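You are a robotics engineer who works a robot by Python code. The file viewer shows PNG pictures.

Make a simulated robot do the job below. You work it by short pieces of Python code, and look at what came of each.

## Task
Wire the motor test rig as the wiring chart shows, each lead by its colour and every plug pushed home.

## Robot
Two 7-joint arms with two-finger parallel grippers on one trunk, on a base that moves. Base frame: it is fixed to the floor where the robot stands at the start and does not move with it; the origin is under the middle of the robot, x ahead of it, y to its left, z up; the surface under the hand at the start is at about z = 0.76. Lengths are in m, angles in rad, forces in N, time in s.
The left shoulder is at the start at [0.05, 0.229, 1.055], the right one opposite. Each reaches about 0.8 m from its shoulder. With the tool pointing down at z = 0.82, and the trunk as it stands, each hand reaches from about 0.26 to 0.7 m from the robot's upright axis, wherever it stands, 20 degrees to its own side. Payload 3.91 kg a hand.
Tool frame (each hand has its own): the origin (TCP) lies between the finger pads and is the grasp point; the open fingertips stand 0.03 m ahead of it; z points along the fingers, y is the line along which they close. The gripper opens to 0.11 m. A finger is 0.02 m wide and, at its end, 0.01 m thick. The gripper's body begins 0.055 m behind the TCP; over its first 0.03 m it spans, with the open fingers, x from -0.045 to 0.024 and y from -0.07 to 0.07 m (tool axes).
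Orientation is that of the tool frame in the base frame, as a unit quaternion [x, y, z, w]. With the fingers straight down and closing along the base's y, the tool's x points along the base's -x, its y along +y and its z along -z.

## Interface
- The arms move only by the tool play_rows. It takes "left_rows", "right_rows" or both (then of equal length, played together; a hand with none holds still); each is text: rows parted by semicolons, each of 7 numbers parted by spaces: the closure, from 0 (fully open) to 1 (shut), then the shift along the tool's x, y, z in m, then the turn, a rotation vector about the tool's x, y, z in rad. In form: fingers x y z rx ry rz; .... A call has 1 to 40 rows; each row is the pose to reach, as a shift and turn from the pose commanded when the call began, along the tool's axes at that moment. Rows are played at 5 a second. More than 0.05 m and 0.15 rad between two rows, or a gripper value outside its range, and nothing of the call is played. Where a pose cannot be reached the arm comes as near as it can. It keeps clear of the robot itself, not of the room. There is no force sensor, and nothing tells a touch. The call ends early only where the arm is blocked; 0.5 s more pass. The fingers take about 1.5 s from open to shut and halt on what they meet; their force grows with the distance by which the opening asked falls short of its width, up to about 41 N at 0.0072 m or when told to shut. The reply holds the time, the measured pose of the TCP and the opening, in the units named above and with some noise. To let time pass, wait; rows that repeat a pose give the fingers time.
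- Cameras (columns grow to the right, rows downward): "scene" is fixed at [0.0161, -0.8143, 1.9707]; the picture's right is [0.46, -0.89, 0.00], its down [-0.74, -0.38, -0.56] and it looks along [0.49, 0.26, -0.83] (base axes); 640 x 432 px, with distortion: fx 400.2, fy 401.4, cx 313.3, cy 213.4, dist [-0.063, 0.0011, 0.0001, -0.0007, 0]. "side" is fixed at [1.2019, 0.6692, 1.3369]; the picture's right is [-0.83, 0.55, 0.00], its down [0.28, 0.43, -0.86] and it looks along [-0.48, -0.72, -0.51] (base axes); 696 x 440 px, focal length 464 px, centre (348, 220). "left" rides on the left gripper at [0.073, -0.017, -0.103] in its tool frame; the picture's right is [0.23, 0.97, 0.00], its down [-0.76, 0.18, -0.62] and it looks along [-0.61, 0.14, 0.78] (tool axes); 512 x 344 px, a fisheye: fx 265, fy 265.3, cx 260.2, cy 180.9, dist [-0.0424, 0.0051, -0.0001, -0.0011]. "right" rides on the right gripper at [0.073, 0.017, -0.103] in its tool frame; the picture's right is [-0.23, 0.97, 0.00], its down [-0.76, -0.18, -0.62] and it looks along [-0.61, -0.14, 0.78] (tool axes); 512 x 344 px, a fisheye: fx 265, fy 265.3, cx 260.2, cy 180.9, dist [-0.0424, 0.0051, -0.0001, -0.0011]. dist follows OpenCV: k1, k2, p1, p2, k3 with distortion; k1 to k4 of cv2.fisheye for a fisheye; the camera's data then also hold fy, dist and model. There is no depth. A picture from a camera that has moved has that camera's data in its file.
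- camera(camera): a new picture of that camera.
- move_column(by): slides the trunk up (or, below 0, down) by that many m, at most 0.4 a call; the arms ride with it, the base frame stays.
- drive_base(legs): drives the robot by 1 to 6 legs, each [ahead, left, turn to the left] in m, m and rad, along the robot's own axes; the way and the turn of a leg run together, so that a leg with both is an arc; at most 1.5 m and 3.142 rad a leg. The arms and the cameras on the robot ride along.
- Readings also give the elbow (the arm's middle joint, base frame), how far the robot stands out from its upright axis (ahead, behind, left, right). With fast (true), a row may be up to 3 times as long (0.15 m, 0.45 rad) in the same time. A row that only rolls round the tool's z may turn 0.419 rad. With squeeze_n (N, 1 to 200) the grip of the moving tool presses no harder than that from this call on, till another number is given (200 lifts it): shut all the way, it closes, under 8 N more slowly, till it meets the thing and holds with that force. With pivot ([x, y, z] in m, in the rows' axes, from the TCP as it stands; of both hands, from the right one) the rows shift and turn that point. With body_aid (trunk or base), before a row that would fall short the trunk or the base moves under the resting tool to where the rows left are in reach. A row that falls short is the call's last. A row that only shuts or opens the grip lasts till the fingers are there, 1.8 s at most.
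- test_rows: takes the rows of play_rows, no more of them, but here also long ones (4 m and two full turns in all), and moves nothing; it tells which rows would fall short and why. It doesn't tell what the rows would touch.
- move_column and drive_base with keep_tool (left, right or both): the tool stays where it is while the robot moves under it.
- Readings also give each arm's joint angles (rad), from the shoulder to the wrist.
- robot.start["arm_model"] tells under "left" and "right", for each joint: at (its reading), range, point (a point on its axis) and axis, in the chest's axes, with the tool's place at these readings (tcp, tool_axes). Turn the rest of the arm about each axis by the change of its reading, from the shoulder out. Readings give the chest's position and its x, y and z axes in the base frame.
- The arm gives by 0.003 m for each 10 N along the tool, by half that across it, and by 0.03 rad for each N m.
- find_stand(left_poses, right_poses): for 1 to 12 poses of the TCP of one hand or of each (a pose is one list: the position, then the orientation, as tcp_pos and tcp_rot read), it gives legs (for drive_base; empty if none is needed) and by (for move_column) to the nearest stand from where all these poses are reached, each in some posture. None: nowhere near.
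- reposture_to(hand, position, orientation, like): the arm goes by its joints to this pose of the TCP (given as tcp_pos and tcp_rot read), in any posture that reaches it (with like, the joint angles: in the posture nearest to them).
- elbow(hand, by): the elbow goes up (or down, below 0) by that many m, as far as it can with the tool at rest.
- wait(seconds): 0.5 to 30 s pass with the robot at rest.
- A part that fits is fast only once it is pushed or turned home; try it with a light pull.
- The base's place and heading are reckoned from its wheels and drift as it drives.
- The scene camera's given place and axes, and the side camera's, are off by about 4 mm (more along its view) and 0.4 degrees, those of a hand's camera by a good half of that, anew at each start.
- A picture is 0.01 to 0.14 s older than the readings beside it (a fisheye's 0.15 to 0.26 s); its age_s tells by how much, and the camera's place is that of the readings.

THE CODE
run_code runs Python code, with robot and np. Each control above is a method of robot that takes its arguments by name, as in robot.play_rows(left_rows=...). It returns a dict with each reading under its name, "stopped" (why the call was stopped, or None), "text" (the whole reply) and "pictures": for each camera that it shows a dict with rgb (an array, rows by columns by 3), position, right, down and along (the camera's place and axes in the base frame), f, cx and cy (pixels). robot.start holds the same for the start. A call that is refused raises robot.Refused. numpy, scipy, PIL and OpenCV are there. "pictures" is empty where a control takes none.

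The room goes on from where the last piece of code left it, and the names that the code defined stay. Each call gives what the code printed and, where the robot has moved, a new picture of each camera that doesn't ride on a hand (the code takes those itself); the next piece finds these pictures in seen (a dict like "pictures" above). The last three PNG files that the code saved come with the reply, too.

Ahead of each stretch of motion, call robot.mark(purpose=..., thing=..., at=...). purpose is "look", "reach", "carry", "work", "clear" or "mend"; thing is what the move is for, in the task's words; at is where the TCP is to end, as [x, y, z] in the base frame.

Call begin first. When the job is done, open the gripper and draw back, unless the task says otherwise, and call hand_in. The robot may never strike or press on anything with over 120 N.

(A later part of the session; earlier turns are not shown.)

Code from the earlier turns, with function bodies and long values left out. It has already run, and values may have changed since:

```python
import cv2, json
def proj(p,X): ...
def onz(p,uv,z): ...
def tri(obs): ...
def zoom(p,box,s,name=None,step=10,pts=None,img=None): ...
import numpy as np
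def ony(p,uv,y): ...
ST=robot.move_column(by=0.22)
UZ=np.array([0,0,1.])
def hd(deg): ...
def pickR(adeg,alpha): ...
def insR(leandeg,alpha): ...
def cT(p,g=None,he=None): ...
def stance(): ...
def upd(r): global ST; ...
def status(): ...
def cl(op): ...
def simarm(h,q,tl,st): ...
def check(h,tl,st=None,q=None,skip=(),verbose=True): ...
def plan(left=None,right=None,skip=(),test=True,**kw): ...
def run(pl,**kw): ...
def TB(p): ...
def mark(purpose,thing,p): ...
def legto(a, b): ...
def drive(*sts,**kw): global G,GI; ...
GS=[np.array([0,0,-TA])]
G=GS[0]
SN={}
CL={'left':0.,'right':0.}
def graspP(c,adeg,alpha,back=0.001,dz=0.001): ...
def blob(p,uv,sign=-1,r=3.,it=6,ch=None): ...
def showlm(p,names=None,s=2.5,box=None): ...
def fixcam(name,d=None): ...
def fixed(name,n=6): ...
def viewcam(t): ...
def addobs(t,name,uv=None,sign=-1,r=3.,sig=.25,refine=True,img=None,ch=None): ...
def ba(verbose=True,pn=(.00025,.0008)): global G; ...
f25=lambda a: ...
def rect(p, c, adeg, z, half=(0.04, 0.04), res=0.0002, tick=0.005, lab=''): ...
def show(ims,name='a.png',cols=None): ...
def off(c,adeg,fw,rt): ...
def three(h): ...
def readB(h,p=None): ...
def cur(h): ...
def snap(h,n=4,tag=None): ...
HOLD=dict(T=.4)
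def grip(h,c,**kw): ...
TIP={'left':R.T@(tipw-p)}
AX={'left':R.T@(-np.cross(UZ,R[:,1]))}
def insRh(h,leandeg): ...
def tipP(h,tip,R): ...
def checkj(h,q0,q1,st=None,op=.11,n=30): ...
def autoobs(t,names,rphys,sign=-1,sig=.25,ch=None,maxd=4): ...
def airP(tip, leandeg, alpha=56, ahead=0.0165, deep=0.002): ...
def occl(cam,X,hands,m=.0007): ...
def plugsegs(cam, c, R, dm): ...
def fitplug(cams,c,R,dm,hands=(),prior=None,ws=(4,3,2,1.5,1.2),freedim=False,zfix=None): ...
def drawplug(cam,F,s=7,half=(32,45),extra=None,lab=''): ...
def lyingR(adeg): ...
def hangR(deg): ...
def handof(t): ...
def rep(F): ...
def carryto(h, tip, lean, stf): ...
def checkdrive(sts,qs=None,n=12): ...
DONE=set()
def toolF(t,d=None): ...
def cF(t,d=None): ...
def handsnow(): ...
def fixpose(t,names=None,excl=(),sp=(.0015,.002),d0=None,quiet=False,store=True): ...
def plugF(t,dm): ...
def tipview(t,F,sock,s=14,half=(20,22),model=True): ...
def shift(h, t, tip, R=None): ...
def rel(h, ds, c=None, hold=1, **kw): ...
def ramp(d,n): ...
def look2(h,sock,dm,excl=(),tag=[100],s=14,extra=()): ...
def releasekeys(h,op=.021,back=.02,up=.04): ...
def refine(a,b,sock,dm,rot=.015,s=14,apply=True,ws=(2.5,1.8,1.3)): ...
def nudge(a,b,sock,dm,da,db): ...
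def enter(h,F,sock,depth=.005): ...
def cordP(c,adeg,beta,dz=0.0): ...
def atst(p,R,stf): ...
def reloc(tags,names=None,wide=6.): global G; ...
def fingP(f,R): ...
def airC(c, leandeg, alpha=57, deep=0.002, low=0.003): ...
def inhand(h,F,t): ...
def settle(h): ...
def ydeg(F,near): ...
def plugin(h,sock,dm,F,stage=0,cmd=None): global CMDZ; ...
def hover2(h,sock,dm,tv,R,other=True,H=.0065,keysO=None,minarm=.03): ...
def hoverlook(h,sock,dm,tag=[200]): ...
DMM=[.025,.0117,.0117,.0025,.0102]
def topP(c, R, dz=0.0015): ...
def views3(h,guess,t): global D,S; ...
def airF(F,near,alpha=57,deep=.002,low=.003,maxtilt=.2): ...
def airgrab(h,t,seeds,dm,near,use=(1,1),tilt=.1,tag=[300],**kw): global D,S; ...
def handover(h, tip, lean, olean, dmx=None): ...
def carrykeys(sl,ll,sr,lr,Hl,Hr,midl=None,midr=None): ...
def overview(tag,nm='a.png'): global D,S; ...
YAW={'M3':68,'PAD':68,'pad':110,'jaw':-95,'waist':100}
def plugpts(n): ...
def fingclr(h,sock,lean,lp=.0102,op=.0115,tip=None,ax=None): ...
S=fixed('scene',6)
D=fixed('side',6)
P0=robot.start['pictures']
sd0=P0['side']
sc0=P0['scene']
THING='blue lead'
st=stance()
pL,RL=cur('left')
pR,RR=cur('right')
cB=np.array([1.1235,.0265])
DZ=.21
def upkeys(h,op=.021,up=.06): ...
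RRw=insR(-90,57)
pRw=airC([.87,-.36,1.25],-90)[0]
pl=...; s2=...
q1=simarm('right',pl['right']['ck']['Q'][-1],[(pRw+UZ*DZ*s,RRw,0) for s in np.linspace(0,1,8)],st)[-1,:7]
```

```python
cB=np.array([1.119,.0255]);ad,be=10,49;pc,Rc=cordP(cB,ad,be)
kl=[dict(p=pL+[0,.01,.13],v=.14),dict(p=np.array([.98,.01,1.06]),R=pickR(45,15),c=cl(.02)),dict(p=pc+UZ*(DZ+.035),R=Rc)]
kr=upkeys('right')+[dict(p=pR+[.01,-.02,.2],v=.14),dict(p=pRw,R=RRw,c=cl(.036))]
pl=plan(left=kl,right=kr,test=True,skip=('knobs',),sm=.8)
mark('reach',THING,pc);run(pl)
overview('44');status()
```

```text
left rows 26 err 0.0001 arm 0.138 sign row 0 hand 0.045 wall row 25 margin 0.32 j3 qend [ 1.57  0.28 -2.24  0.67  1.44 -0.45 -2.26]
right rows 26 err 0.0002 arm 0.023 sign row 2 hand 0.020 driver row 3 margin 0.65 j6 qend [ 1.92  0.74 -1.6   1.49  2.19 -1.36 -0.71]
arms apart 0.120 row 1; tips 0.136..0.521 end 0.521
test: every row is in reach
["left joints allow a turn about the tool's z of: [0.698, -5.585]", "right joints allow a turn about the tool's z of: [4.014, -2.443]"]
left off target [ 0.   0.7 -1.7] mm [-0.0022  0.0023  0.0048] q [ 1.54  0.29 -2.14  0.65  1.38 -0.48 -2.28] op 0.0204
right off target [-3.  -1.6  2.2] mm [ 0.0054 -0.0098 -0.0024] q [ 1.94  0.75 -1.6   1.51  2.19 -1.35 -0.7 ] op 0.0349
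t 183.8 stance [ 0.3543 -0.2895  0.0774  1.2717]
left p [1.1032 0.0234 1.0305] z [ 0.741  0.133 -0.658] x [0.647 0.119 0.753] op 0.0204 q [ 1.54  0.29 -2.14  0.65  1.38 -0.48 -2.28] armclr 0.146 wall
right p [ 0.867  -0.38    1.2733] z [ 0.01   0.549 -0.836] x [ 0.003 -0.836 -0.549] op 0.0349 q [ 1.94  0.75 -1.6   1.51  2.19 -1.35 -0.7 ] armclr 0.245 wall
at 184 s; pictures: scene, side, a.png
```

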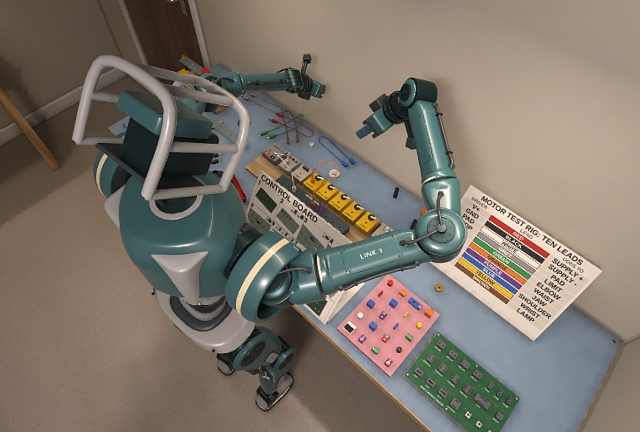

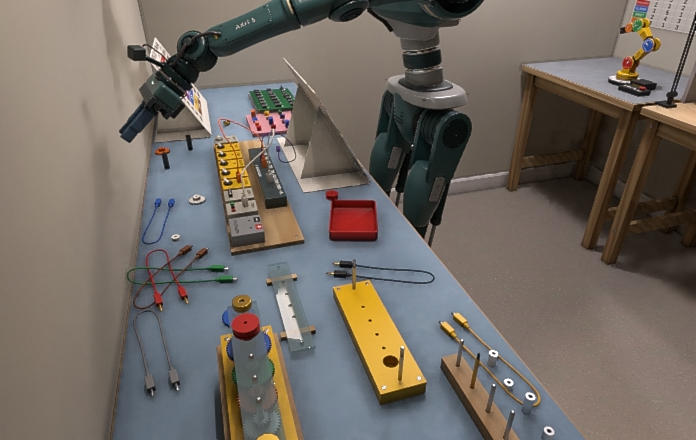

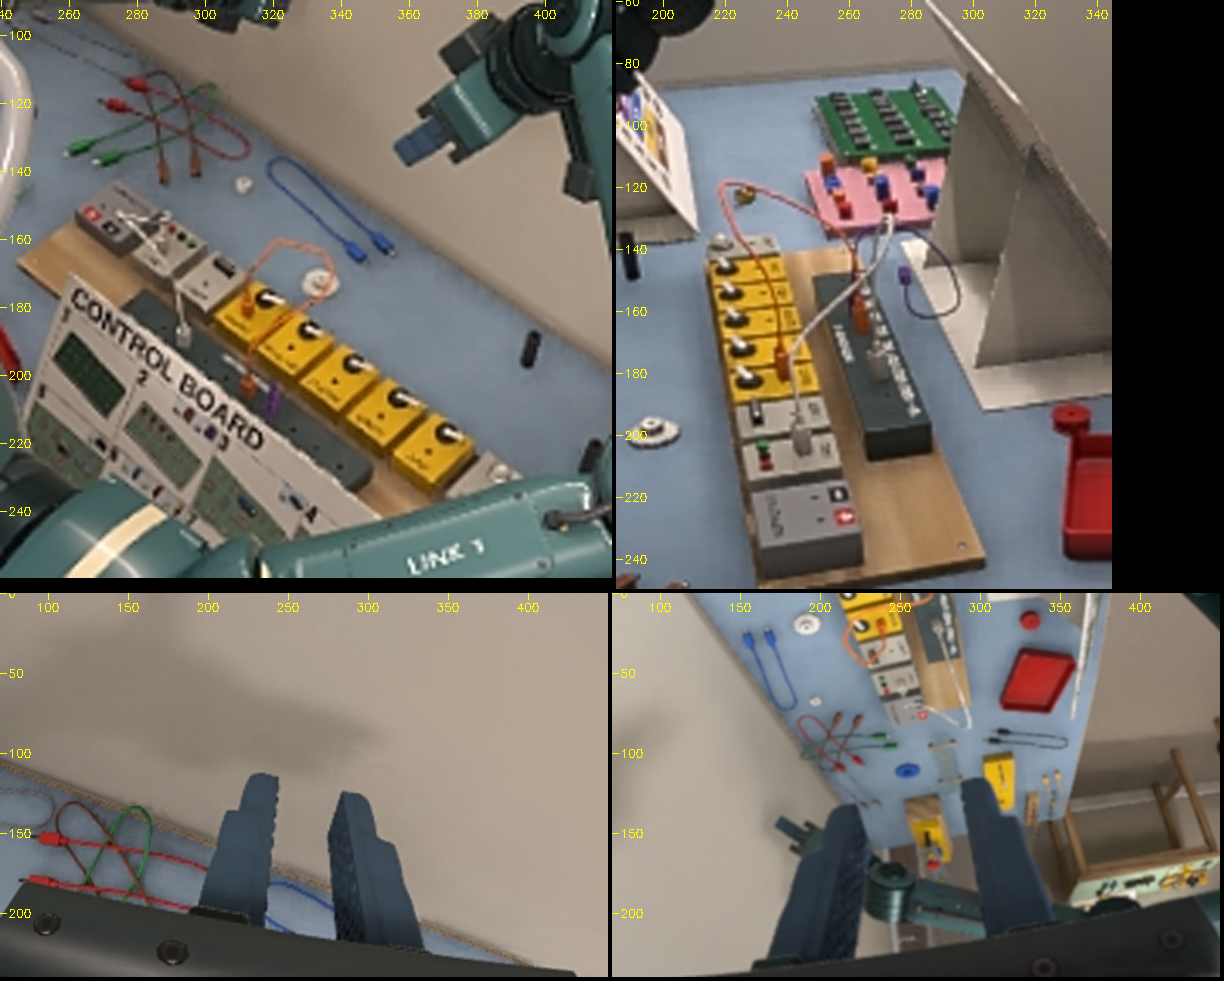

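```python
DONE.discard('jaw');YAW.pop('jaw')
S=fixed('scene',8);D=fixed('side',8);snap('right',6,'R45')
show([zoom(D,(235,115,310,190),11,None,10),zoom(S,(280,170,380,245),9,None,10)],'a.png')
show([zoom(SN['R45'],(180,0,380,110),6,None,20)],'b.png')
for uv in[(277.5,148),(278,156),(282,161),(290,161),(295,153),(291,141),(283,135),(272,134),(265,137)]:
    print(uv,[onz(D,uv,z).round(3) for z in(.766,.80,.85)])
```

```text
(277.5, 148) [array([ 0.762, -0.427,  0.766]), array([ 0.774, -0.343,  0.8  ]), array([ 0.792, -0.22 ,  0.85 ])]
(278, 156) [array([ 0.772, -0.362,  0.766]), array([ 0.783, -0.282,  0.8  ]), array([ 0.8  , -0.165,  0.85 ])]
(282, 161) [array([ 0.767, -0.321,  0.766]), array([ 0.779, -0.243,  0.8  ]), array([ 0.796, -0.13 ,  0.85 ])]
(290, 161) [array([ 0.744, -0.313,  0.766]), array([ 0.757, -0.236,  0.8  ]), array([ 0.776, -0.123,  0.85 ])]
(295, 153) [array([ 0.717, -0.37 ,  0.766]), array([ 0.732, -0.289,  0.8  ]), array([ 0.753, -0.171,  0.85 ])]
(291, 141) [array([ 0.709, -0.474,  0.766]), array([ 0.724, -0.388,  0.8  ]), array([ 0.746, -0.26 ,  0.85 ])]
(283, 135) [array([ 0.724, -0.537,  0.766]), array([ 0.738, -0.447,  0.8  ]), array([ 0.759, -0.314,  0.85 ])]
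(272, 134) [array([ 0.758, -0.558,  0.766]), array([ 0.771, -0.467,  0.8  ]), array([ 0.788, -0.332,  0.85 ])]
(265, 137) [array([ 0.786, -0.537,  0.766]), array([ 0.796, -0.447,  0.8  ]), array([ 0.812, -0.314,  0.85 ])]
at 184 s; pictures: a.png, b.png
```

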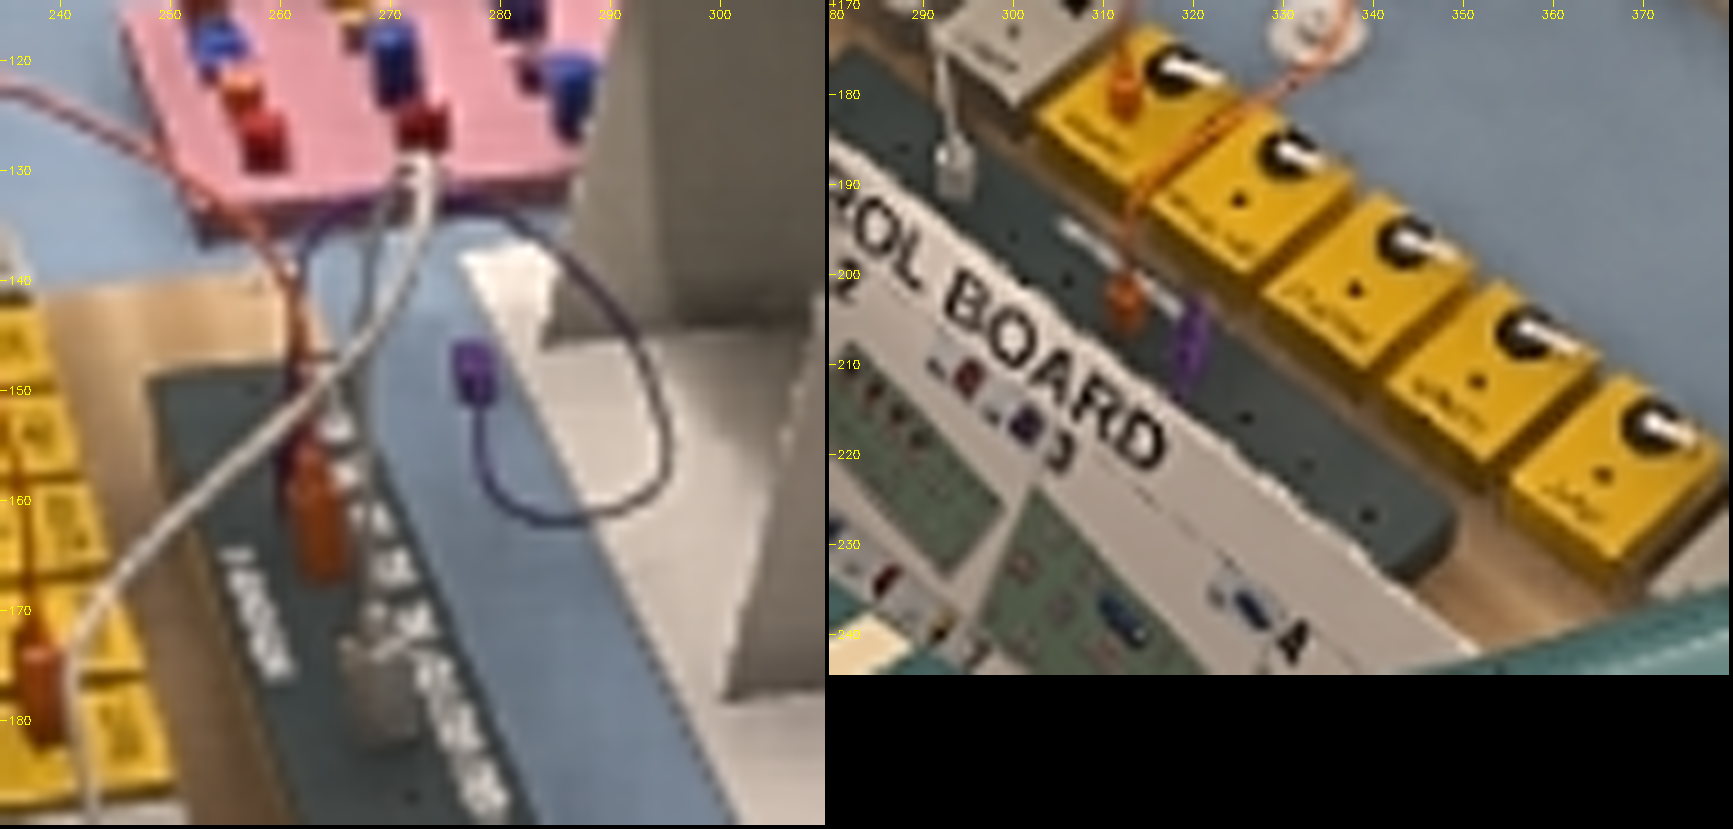

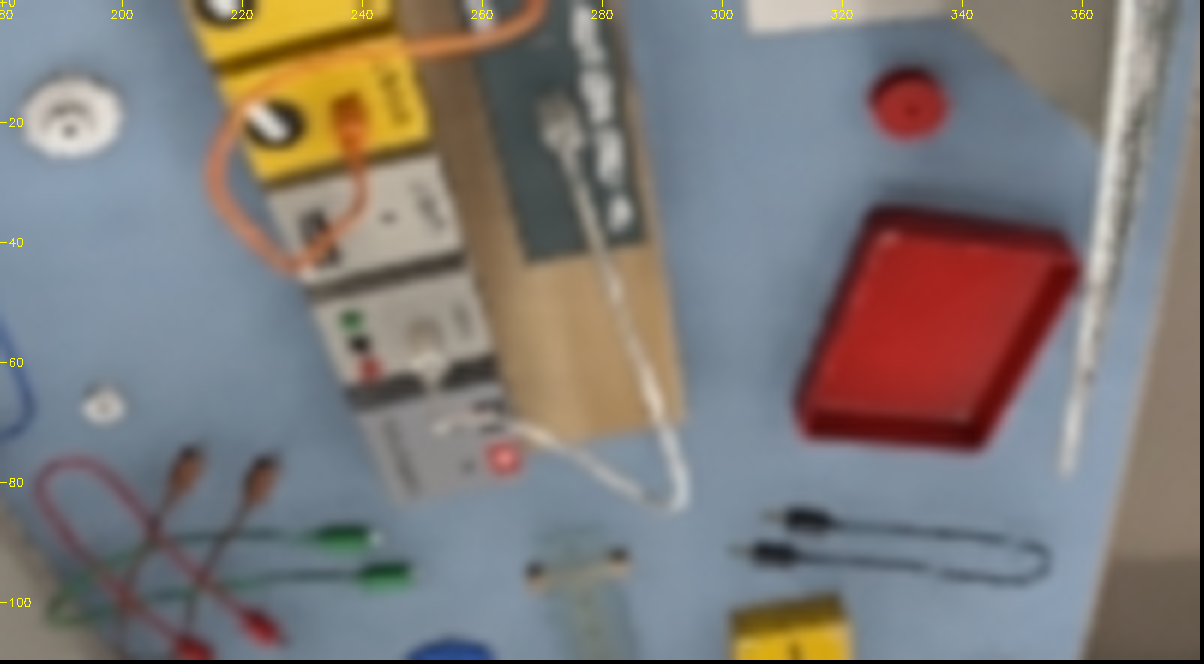

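```python
st=stance();s2=(*st[:3],st[3]-DZ)
for h in('left','right'):
    p,R=cur(h);check(h,[(p-UZ*DZ,R,CL[h])],s2,skip=('table',))
upd(robot.move_column(by=-DZ));status()
snap('left',4,'L46');S=fixed('scene',2);D=fixed('side',2)
show([rect(cT('L46'),cB,ad,.762,(.04,.06),.0002),zoom(SN['L46'],(150,60,400,215),2.6,None,20,proj(cT('L46'),np.r_[cB,.762]))],'a.png')
```

```text
left rows 1 err 0.0000 arm 0.068 knobs row 0 hand 0.040 wsmall row 0 margin 0.42 j3 qend [ 1.55  0.29 -2.14  0.66  1.38 -0.48 -2.28]
right rows 1 err 0.0000 arm 0.119 sign row 0 hand 0.109 sign row 0 margin 0.65 j6 qend [ 1.93  0.75 -1.6   1.51  2.19 -1.35 -0.7 ]
t 186.9 stance [ 0.3556 -0.29    0.0774  1.0662]
left p [1.1028 0.0235 0.8203] z [ 0.741  0.134 -0.658] x [0.647 0.12  0.753] op 0.0204 q [ 1.53  0.29 -2.13  0.65  1.37 -0.48 -2.28] armclr 0.068 knobs
right p [ 0.8677 -0.3809  1.0632] z [ 0.01   0.549 -0.836] x [ 0.004 -0.836 -0.549] op 0.0349 q [ 1.94  0.76 -1.61  1.52  2.2  -1.34 -0.7 ] armclr 0.122 sign
at 187 s; pictures: scene, side, a.png
```

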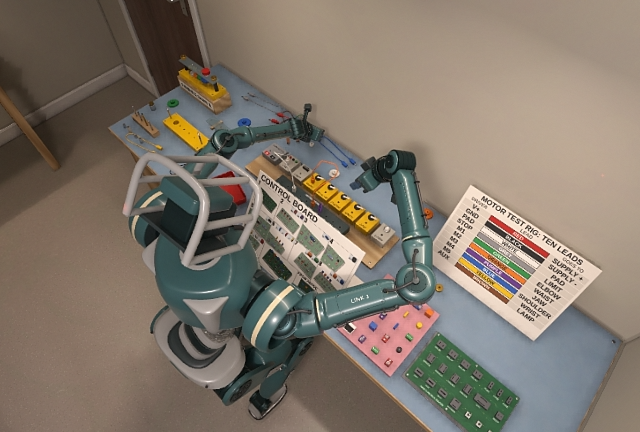

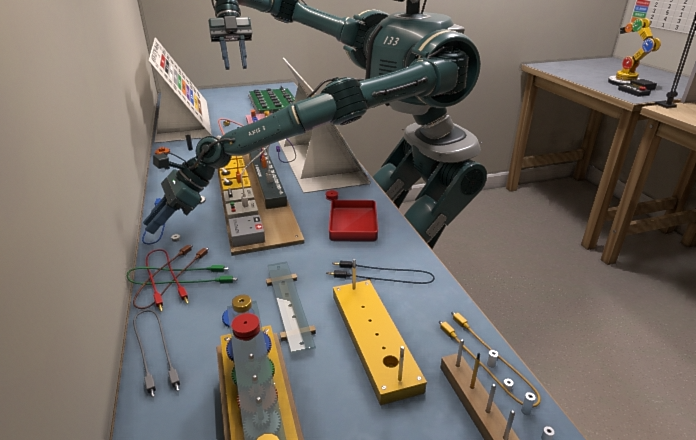

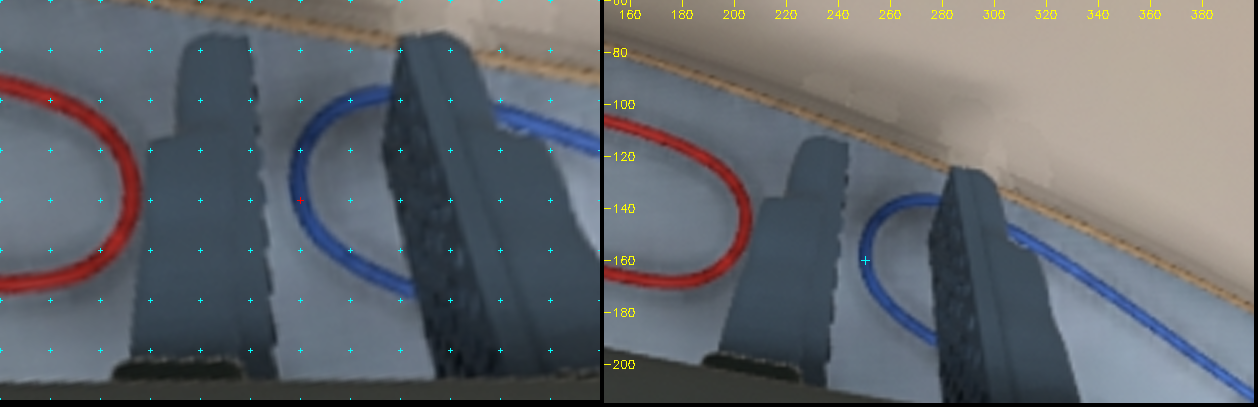

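```python
cB2=off(cB,ad,3,0);pc,Rc=cordP(cB2,ad,be,dz=-.0007)
pl=plan(left=[dict(p=pc+UZ*.012,R=Rc,v=.07,c=cl(.015)),dict(p=pc,v=.035),dict(T=.2)],test=False,skip=('table',));run(pl)
grip('left',1.0)
snap('left',3,'L47');p,R=cur('left');print('corner',p+R@np.array([-.01,0,.03]))
show([zoom(SN['L47'],(190,70,370,215),4.5,None,20)])
```

```text
left rows 8 err 0.0002 arm 0.034 knobs row 5 hand 0.011 wsmall row 6 margin 0.43 j3 qend [ 1.44  0.24 -2.11  0.51  1.41 -0.43 -2.36]
arms apart 0.339 row 0; tips 0.526..0.543 end 0.543
["left joints allow a turn about the tool's z of: [0.524, -5.411]"]
left off target [-0.1 -1.   0.2] mm [ 0.0041 -0.0047 -0.0024] q [ 1.43  0.23 -2.09  0.5   1.4  -0.43 -2.37] op 0.0159
left opening 0.0008 t 189.3
corner [1.1224 0.0238 0.7602]
at 189 s; pictures: scene, side, a.png
```

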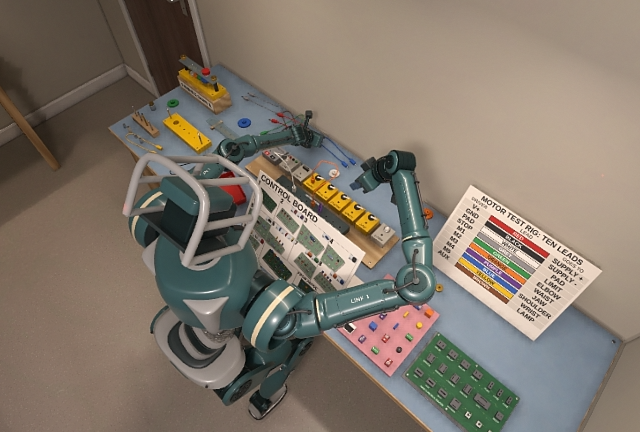

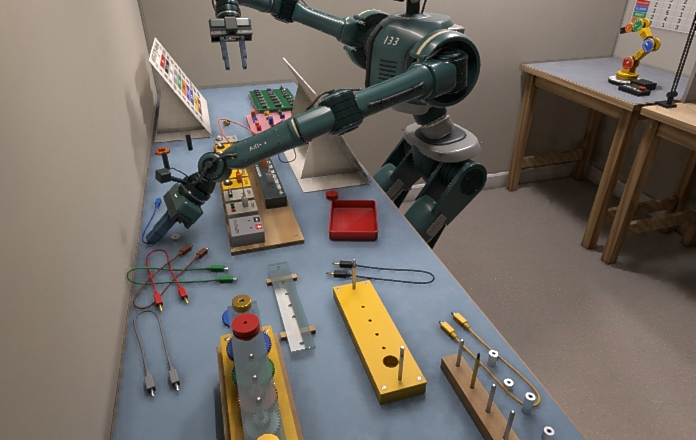

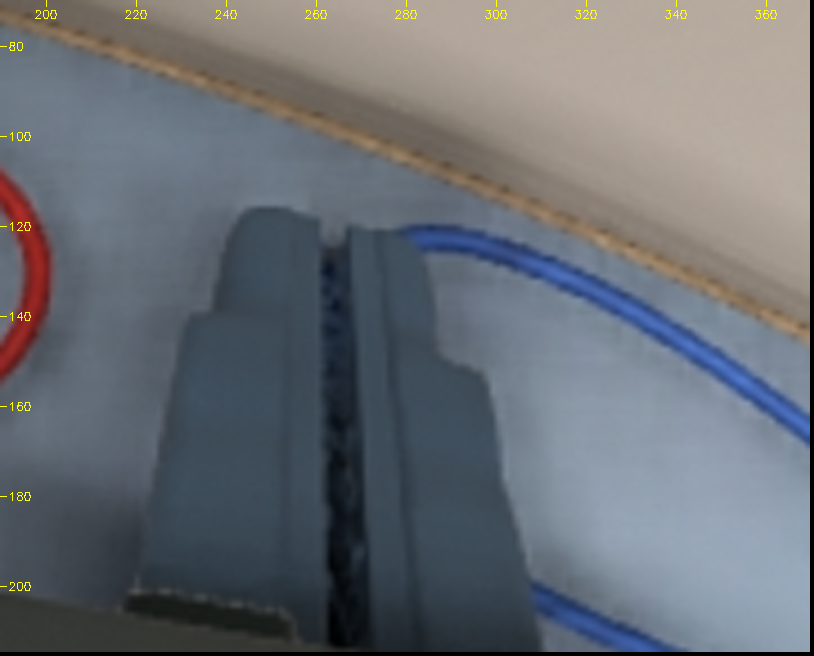

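```python
pin=np.array([.88,-.20,1.38]);Rh=insR(90,72)
mark('carry',THING,fingP(pin,Rh))
upd(robot.move_column(by=DZ-.002));status()
S=fixed('scene',2);D=fixed('side',2);snap('left',1,'L48')
show([zoom(S,(270,60,380,190),5,None,20),zoom(D,(100,90,200,250),4,None,20)],'a.png')
```

```text
t 192.5 stance [ 0.3556 -0.2898  0.0774  1.2702]
left p [1.107  0.0232 0.9931] z [ 0.744  0.134 -0.654] x [0.646 0.105 0.756] op 0.0006 q [ 1.44  0.23 -2.1   0.5   1.41 -0.43 -2.38] armclr 0.143 wall
right p [ 0.8673 -0.3822  1.2697] z [ 0.01   0.548 -0.836] x [ 0.002 -0.836 -0.548] op 0.0349 q [ 1.94  0.76 -1.61  1.52  2.19 -1.34 -0.7 ] armclr 0.244 wall
at 194 s; pictures: scene, side, a.png
```

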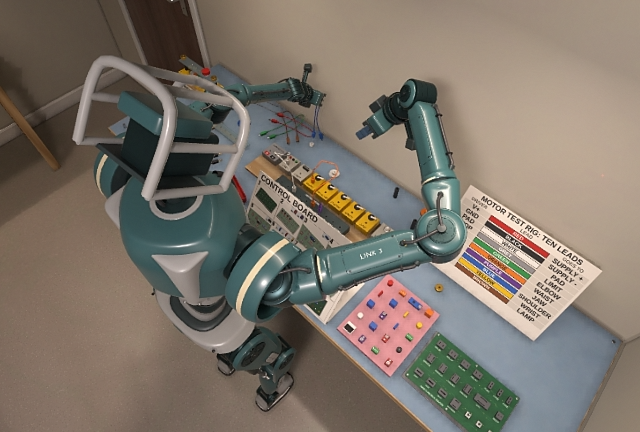

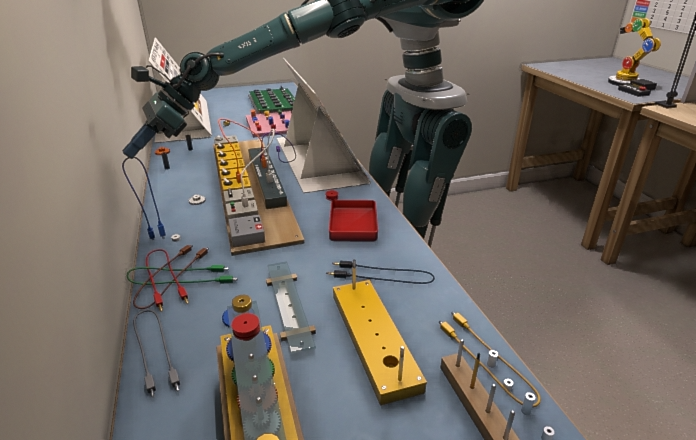

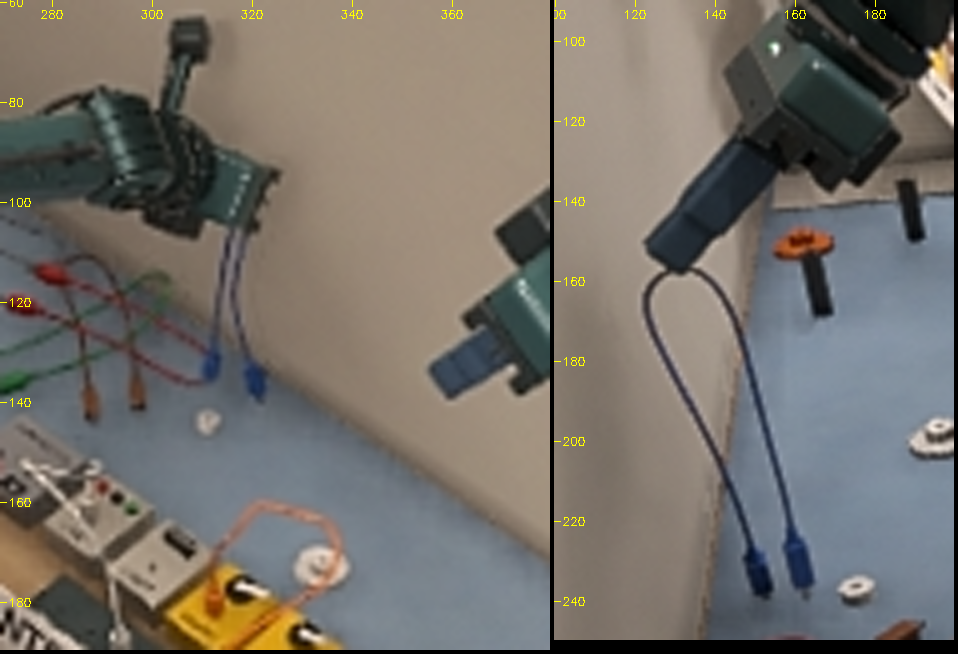

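```python
p,R=cur('left')
kl=[dict(p=fingP([1.09,.0,1.13],pickR(25,35)),R=pickR(25,35),v=.16),dict(p=fingP([1.0,-.07,1.27],pickR(60,5)),R=pickR(60,5),v=.16),dict(p=fingP(pin,Rh),R=Rh,v=.15),HOLD]
pl=plan(left=kl,test=True,sm=1.0);
if pl['left']['ck']['err']<.002:
    run(pl);upd(robot.wait(seconds=1.0))
    views3('right',pin+[0,-.06,-.12],'R49');status()
```

```text
left rows 26 err 0.0285 arm 0.126 wall row 10 hand 0.043 wall row 0 margin 0.05 j6 qend [ 2.34  0.06 -2.21  0.64  2.75 -1.77 -1.1 ]
arms apart 0.187 row 23; tips 0.218..0.544 end 0.218
test: left hand would fall short: row 12, 13, 14, 15, 16, 17, 18 (row 12: joint 4 at its end (1 is at the shoulder); short by 0.027 m and 0.122 rad; another posture of the arm reaches the last pose; with body_aid the robot looks for a place from which the rows are in reach)
at 195 s; pictures: scene, side
```

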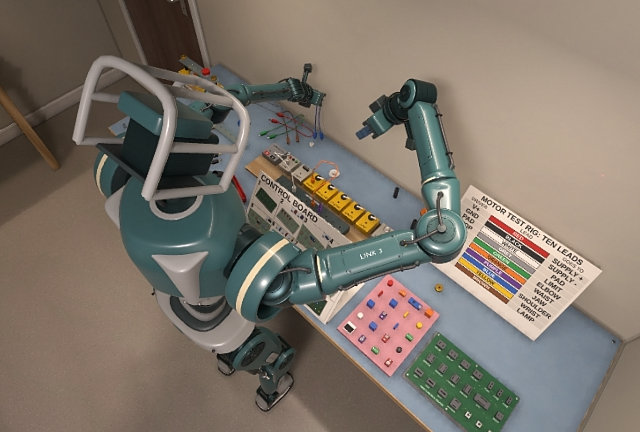

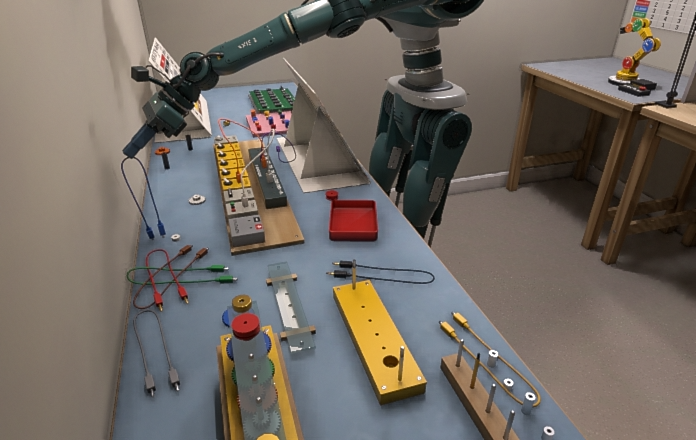

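```python
pin=np.array([.85,-.19,1.37])
kl=[dict(p=fingP([1.07,.0,1.15],pickR(20,42)),R=pickR(20,42),v=.16),dict(p=fingP([.94,-.06,1.28],pickR(55,15)),R=pickR(55,15),v=.16),dict(p=fingP(pin,Rh),R=Rh,v=.14),HOLD]
pl=plan(left=kl,test=True,sm=1.0);
if pl['left']['ck']['err']<.002:
    run(pl);upd(robot.wait(seconds=1.0))
    views3('right',pin+[0,-.06,-.12],'R49');status()
```

```text
left rows 26 err 0.0001 arm 0.143 wall row 0 hand 0.043 wall row 0 margin 0.19 j6 qend [ 2.25  0.28 -1.76  0.96  2.37 -1.75 -0.86]
arms apart 0.194 row 23; tips 0.220..0.544 end 0.220
test: every row is in reach
["left joints allow a turn about the tool's z of: [2.269, -4.014]"]
left off target [-1.7  0.8  2.8] mm [-0.0013  0.0033 -0.0042] q [ 2.23  0.28 -1.71  0.95  2.33 -1.78 -0.85] op 0.0006
t 201.2 stance [ 0.3555 -0.2899  0.0774  1.2699]
left p [ 0.8484 -0.18    1.401 ] z [-0.004 -0.309 -0.951] x [ 0.003  0.951 -0.309] op 0.0006 q [ 2.23  0.28 -1.71  0.95  2.33 -1.78 -0.85] armclr 0.258 wall
right p [ 0.867  -0.3801  1.2703] z [ 0.01   0.548 -0.836] x [ 0.003 -0.836 -0.548] op 0.0349 q [ 1.94  0.76 -1.61  1.52  2.19 -1.35 -0.7 ] armclr 0.244 wall
at 201 s; pictures: scene, side, a.png
```

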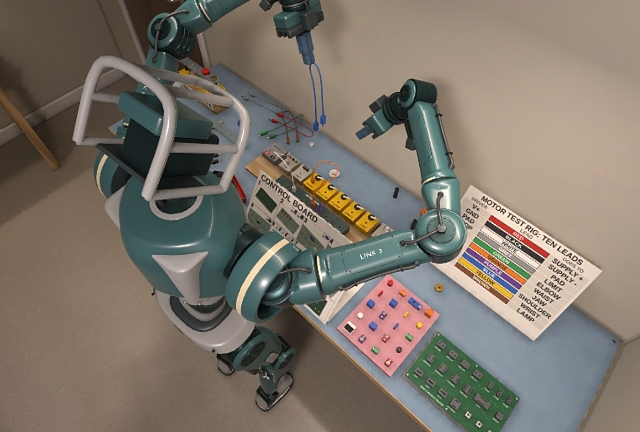

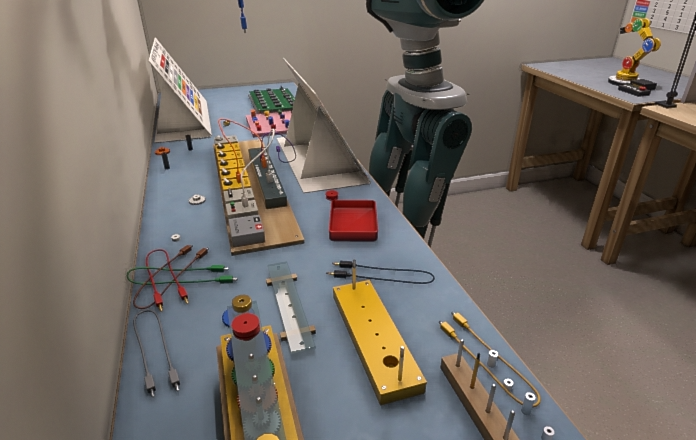

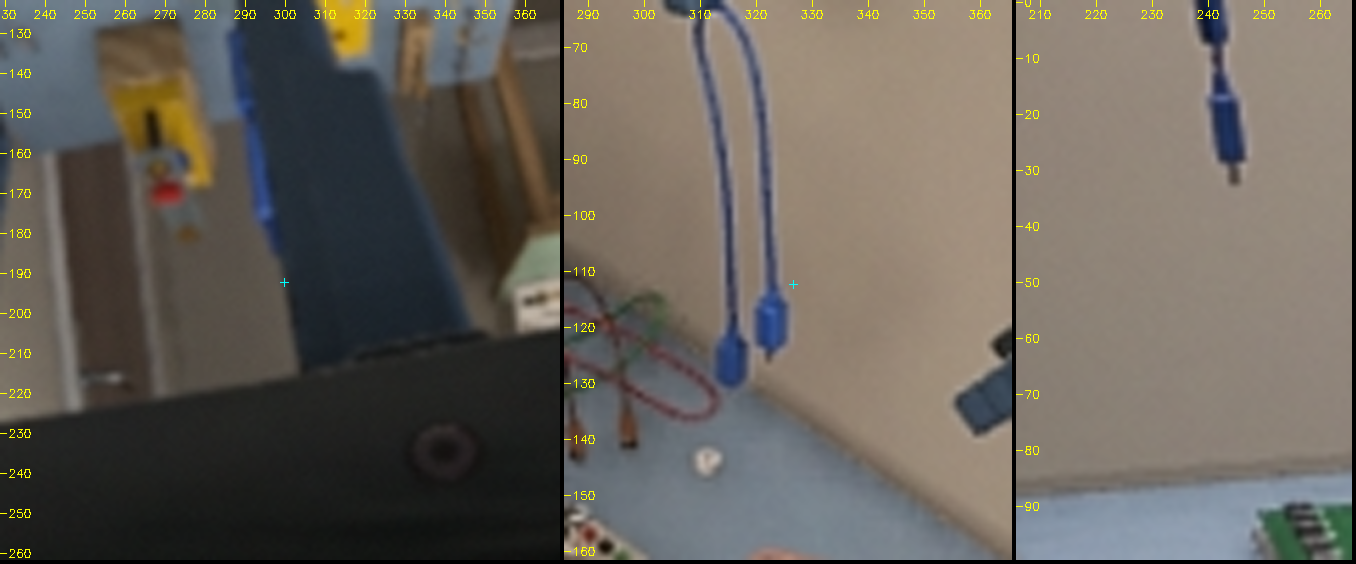

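```python
XB,e=tri([(S,(322.7,119)),(D,(240.7,1))]);XA,e2=tri([(S,(315.5,126)),(D,(243.5,22.5))]);print(XB,e,XA,e2)
snap('left',1,'L49')
show([zoom(SN['L49'],(180,0,340,130),5,None,10,proj(cT('L49'),np.array([XA,XB])))])
```

```text
[ 0.848  -0.2373  1.2177] [array([-0.5 ,  0.58]), array([-0.8 , -0.53])] [ 0.849  -0.2104  1.1742] [array([-0.32,  0.35]), array([-0.53, -0.31])]
at 201 s; pictures: a.png
```

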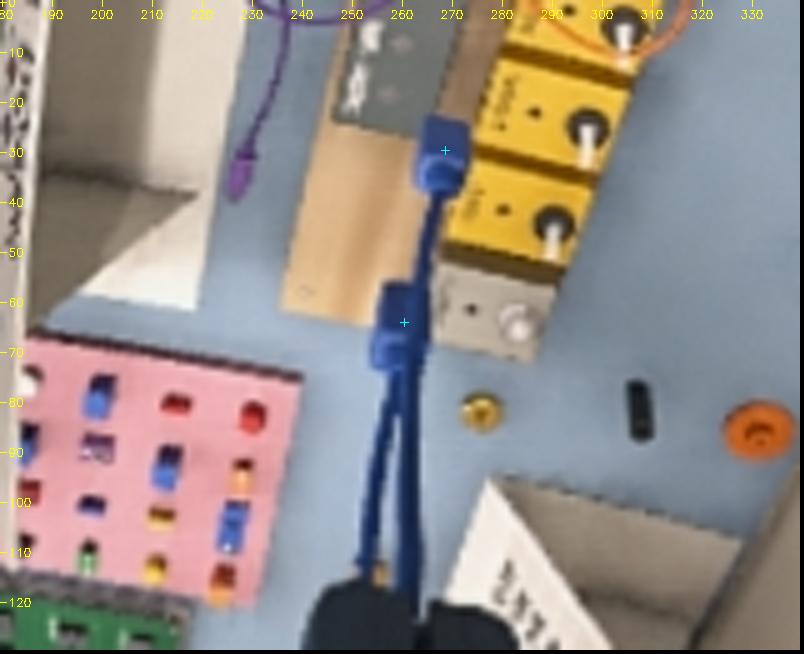

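```python
TG=[400]
def allviews(n=1):
    global S,D,VL,VR
    TG[0]+=1;VL,VR='L%d'%TG[0],'R%d'%TG[0]
    snap('left',n,VL);snap('right',n,VR);S=fixed('scene',n);D=fixed('side',n)
    return dict(l=cT(VL),r=cT(VR),s=S,d=D)
def inview(c,X,m=6):
    u=proj(c,X);H,W=c['rgb'].shape[:2];return (X-c['position'])@c['along']>.03 and m<u[0]<W-m and m<u[1]<H-m
def airfit(X,R,dm,use='lrsd',tilt=.06,yaw=.35,pos=.003,n=1,ws=(3,2,1.5,1.2),V=None):
    V=V or allviews(n);hs=[handof(VL),handof(VR)];ks=[k for k in use if inview(V[k],X)]
    F=fitplug([V[k] for k in ks],X,R,dm,hs,prior=[pos]*3+[tilt,tilt,yaw],ws=ws);rep(F);print({k:sum(m[0]==i for m in F['M']) for i,k in enumerate(ks)})
    ims=[]
    for k in 'lrsd':
        if inview(V[k],F['c'],-4):
            px=V[k]['f']/np.linalg.norm(F['c']-V[k]['position'])*.001;hf=(int(max(10,px*16)),int(max(16,px*27)))
            ims.append(drawplug(V[k],F,round(290/hf[1],1),hf,lab=k))
    show(ims);return F
def airgo(h,F,near,stand=.022,pre=None,op=.028,deep=-.001,low=.005,other=None,**kw):
    pa,Ra,ld=airF(F,near,deep=deep,low=low,**kw);print('lean',round(ld,1))
    k={h:(pre or [])+[dict(p=pa+hd(ld)*stand,R=Ra,v=.11),dict(p=pa,v=.05,c=cl(op)),HOLD]}
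    if other: k['right' if h=='left' else 'left']=other
    pl=plan(**k,test=False);assert pl[h]['ck']['err']<.002
    mark('reach',THING+', hanging plug',pa);run(pl);print('want centre',(Ra.T@(F['c']-pa)).round(4))
def held(h,F): inhand(h,F,VL if h=='left' else VR)
F=airfit(XB,hangR(-90),DMM,'ls')
```

```text
c [ 0.8476 -0.2385  1.2187] tip [ 0.8474 -0.2393  1.1961] ax [-0.011 -0.032 -0.999] y [ 0.012 -0.999  0.032] sd [0.11 0.23 0.4 ] [0.017 0.014 0.026] dm [25.  11.7 11.7  2.5 10.2] rms 0.19 n 27
{'l': 13, 's': 14}
at 201 s; pictures: a.png
```

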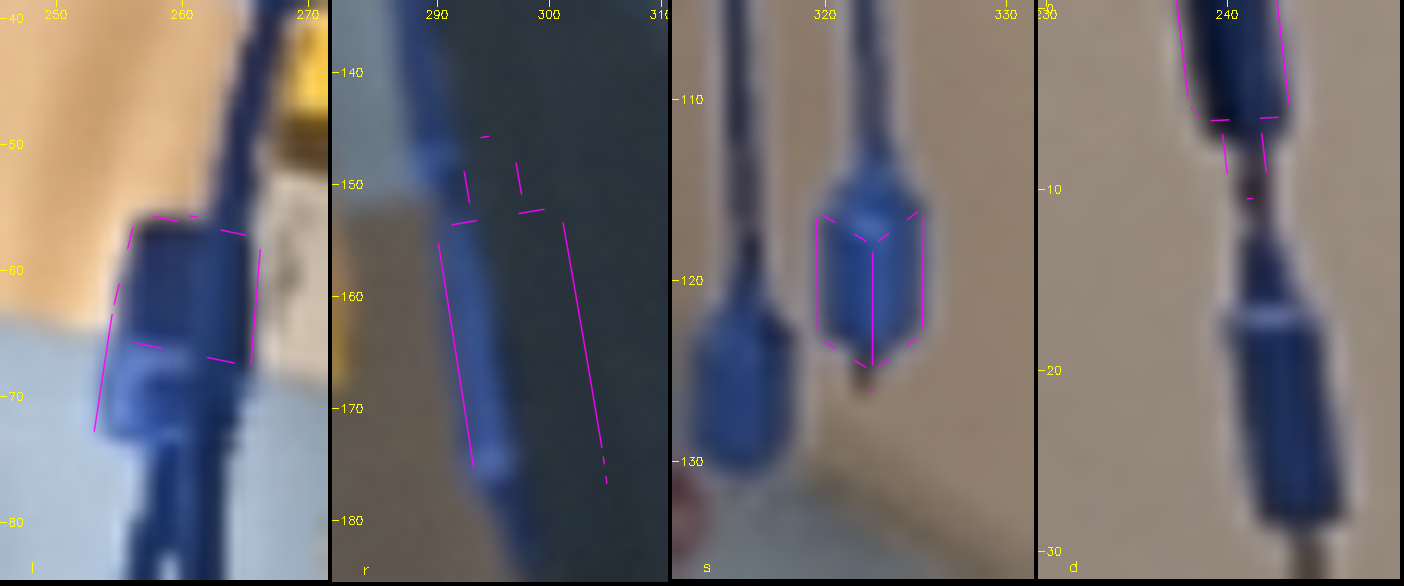

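```python
airgo('right',F,-90)
F=airfit(F['c'],F['R'],DMM,'lrs',tilt=.03,yaw=.15,pos=.002,n=2);held('right',F)
```

```text
lean -89.3
right rows 13 err 0.0002 arm 0.244 wall row 0 hand 0.225 sign row 6 margin 0.66 j6 qend [ 1.91  0.47 -1.64  1.5   2.14 -1.17 -0.51]
arms apart 0.093 row 10; tips 0.165..0.220 end 0.165
["right joints allow a turn about the tool's z of: [3.84, -2.618]"]
right off target [ 1.1  0.5 -1.1] mm [-0.0011  0.0036  0.0023] q [ 1.9   0.48 -1.64  1.5   2.13 -1.17 -0.51] op 0.0284
want centre [-0.0003  0.      0.0277]
c [ 0.8483 -0.237   1.216 ] tip [ 0.8478 -0.2376  1.1933] ax [-0.02  -0.026 -0.999] y [ 0.172 -0.985  0.022] sd [0.07 0.26 0.18] [0.013 0.008 0.022] dm [25.  11.7 11.7  2.5 10.2] rms 0.27 n 22
{'l': 13, 'r': 9, 's': 0}
right TIP [0.0125 0.0008 0.0484] AX [0.565 0.017 0.825] centre [-0.0003  0.0004  0.0296]
at 204 s; pictures: scene, side, a.png
```

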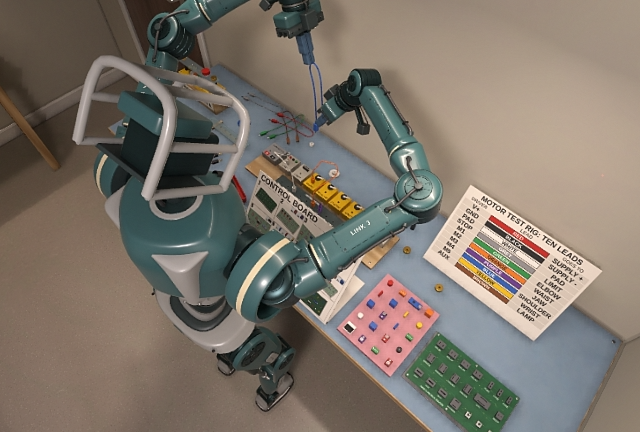

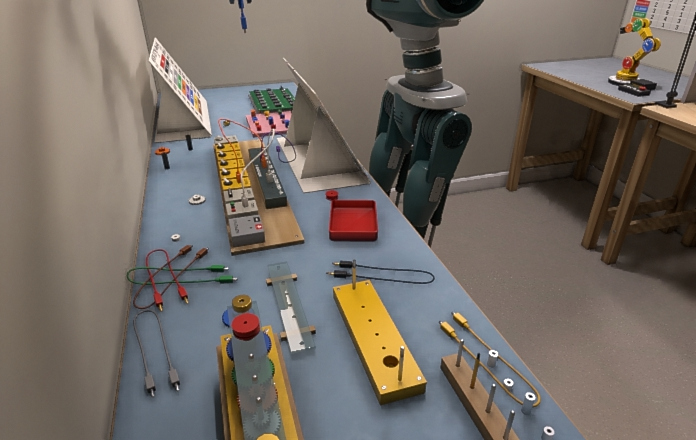

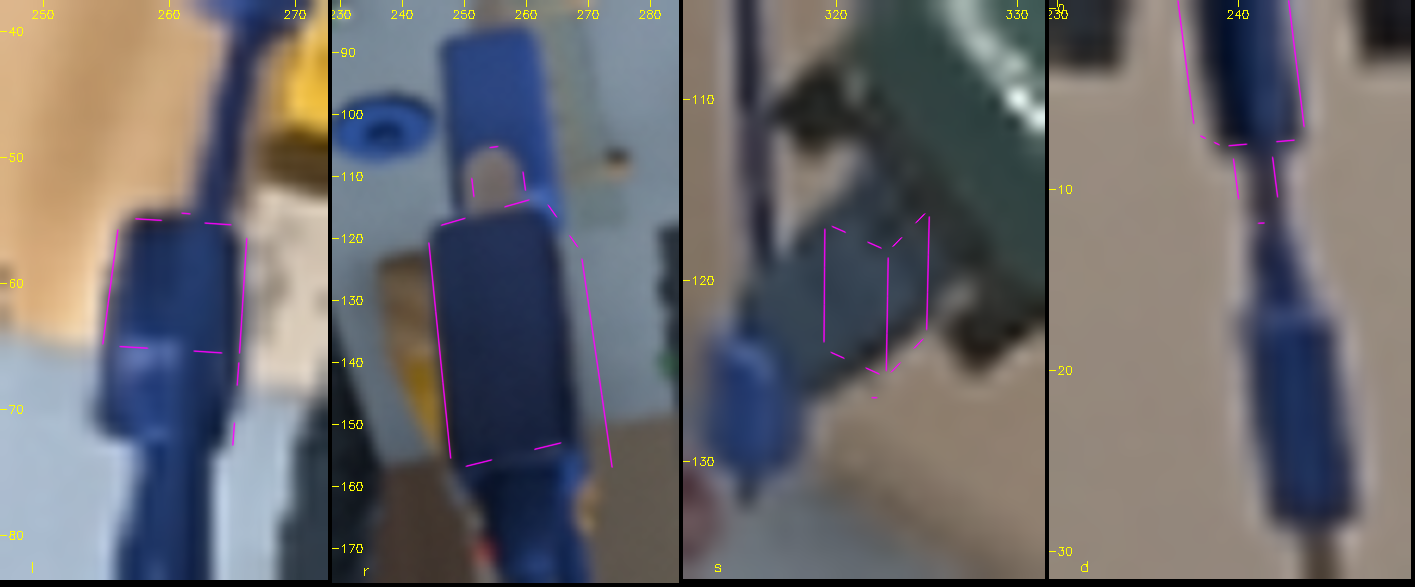

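```python
grip('right',1.0);settle('right')
def heldfit(h,dm,use='lr',n=3,pos=.002,tilt=.03):
    V=allviews(n);t=VL if h=='left' else VR;F0=plugF(t,dm)
    F=airfit(F0['c'],F0['R'],dm,use,tilt=tilt,yaw=.01,pos=pos,V=V,ws=(2.5,1.8,1.3));inhand(h,F,t);return F
F=heldfit('right',DMM)
```

```text
right opening 0.0107 t 204.7
c [ 0.8478 -0.2364  1.2156] tip [ 0.8482 -0.2372  1.1929] ax [ 0.017 -0.035 -0.999] y [-0.024  0.999 -0.035] sd [0.11 0.19 0.14] [0.015 0.01  0.009] dm [25.  11.7 11.7  2.5 10.2] rms 0.34 n 19
{'l': 9, 'r': 10}
right TIP [0.0125 0.0004 0.0493] AX [ 0.573 -0.019  0.819] centre [-0.0005  0.0008  0.0307]
at 205 s; pictures: scene, side, a.png
```

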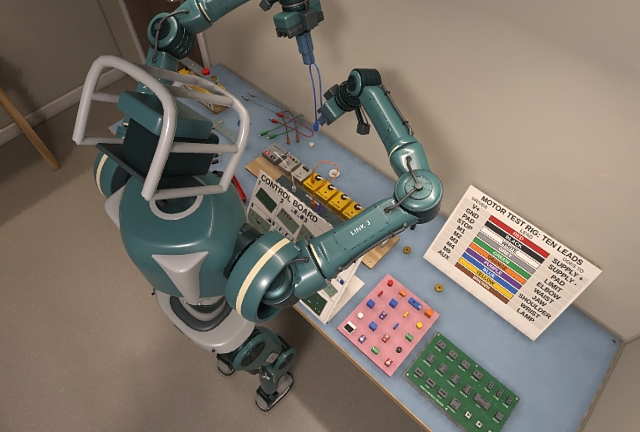

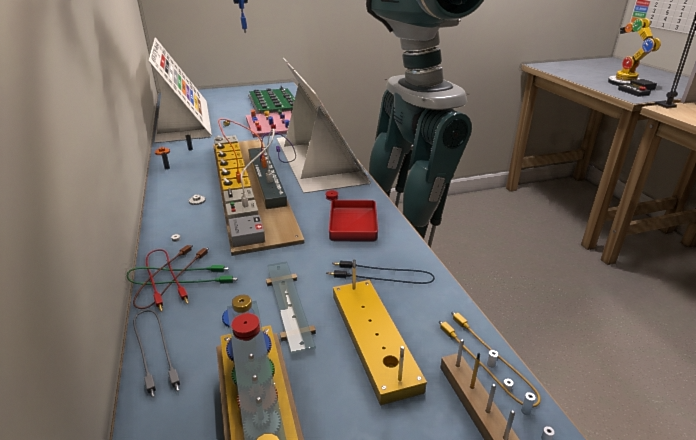

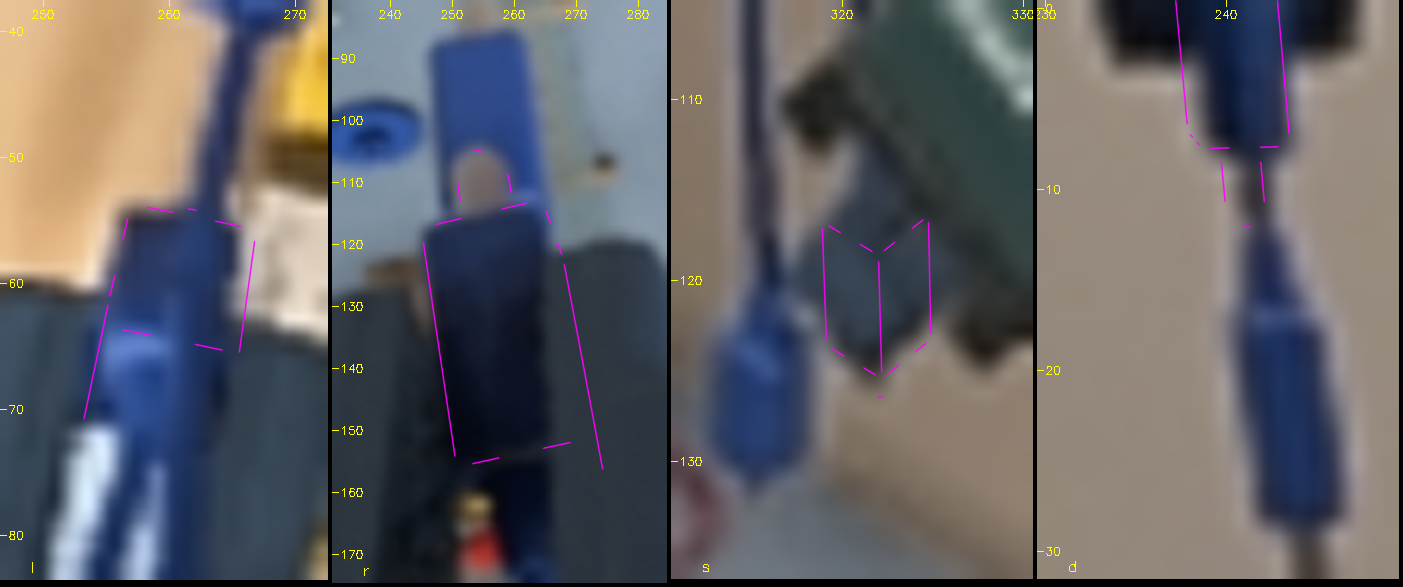

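```python
TIP['right']=np.array([.0125,.0003,.0489]);AX['right']=np.array([.569,0,.822])
def slide(h,tip,lean,olean,lat=.052,drop=.18):
    # h holds a plug; the other hand brings the cord to its hanging shape, opens and slides down to above the second plug
    o='right' if h=='left' else 'left';R=insRh(h,lean);tip=np.array(tip,float);d=hd(olean);Ro=insR(olean,60)
    f1=tip+d*(lat+.004)+UZ*(-.005);f2=tip+d*(lat+.02)-UZ*drop
    k={h:[dict(p=tipP(h,tip,R),R=R,v=.08,w=.3)],
       o:[dict(p=fingP(f1,Ro),R=Ro,v=.08),dict(T=.2),dict(c=cl(.036),T=.6),dict(p=fingP(f2,insR(olean,57)),R=insR(olean,57),v=.12),HOLD]}
    pl=plan(**k,test=False);assert max(pl[x]['ck']['err'] for x in pl)<.002
    mark('reach',THING+', cord above the second plug',fingP(f2,Ro));run(pl);return tip+d*lat-UZ*.233
ex=slide('right',[.86,-.235,1.29],-90,90)
def crops(X,n=1,k=1.):
    V=allviews(n);ims=[]
    for key in 'lrsd':
        c=V[key]
        if not inview(c,X,-10): continue
        px=c['f']/np.linalg.norm(X-c['position'])*.001;hf=(int(min(80,max(18,px*40*k))),int(min(110,max(28,px*65*k))));u=proj(c,X);H,W=c['rgb'].shape[:2]
        x=int(np.clip(u[0],hf[0],W-hf[0]));y=int(np.clip(u[1],hf[1],H-hf[1]));a=zoom(c,(x-hf[0],y-hf[1],x+hf[0],y+hf[1]),round(300/hf[1],1),None,10 if hf[1]<60 else 20,u);cv2.putText(a,key,(40,a.shape[0]-8),0,.7,(255,255,0),2);ims.append(a)
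    show(ims);return V
V=crops(ex)
```

```text
left rows 23 err 0.0002 arm 0.249 wall row 8 hand 0.147 sign row 20 margin 0.24 j6 qend [ 1.77  0.68 -1.8   1.5   2.21 -1.12 -0.98]
right rows 23 err 0.0002 arm 0.249 wall row 8 hand 0.232 wall row 9 margin 0.63 j5 qend [ 2.02  0.39 -1.55  1.27  2.24 -1.35 -0.54]
arms apart 0.065 row 5; tips 0.062..0.217 end 0.217
["left joints allow a turn about the tool's z of: [2.094, -4.363]", "right joints allow a turn about the tool's z of: [3.84, -2.618]"]
left off target [ 1.1 -1.1  0.9] mm [-0.0029 -0.0007  0.0042] q [ 1.78  0.67 -1.8   1.49  2.21 -1.13 -0.98] op 0.0358
right off target [-0.7 -1.3  0.4] mm [-0.0016 -0.0052  0.0001] q [ 2.03  0.4  -1.56  1.28  2.24 -1.34 -0.54] op 0.0107
at 210 s; pictures: scene, side, a.png
```

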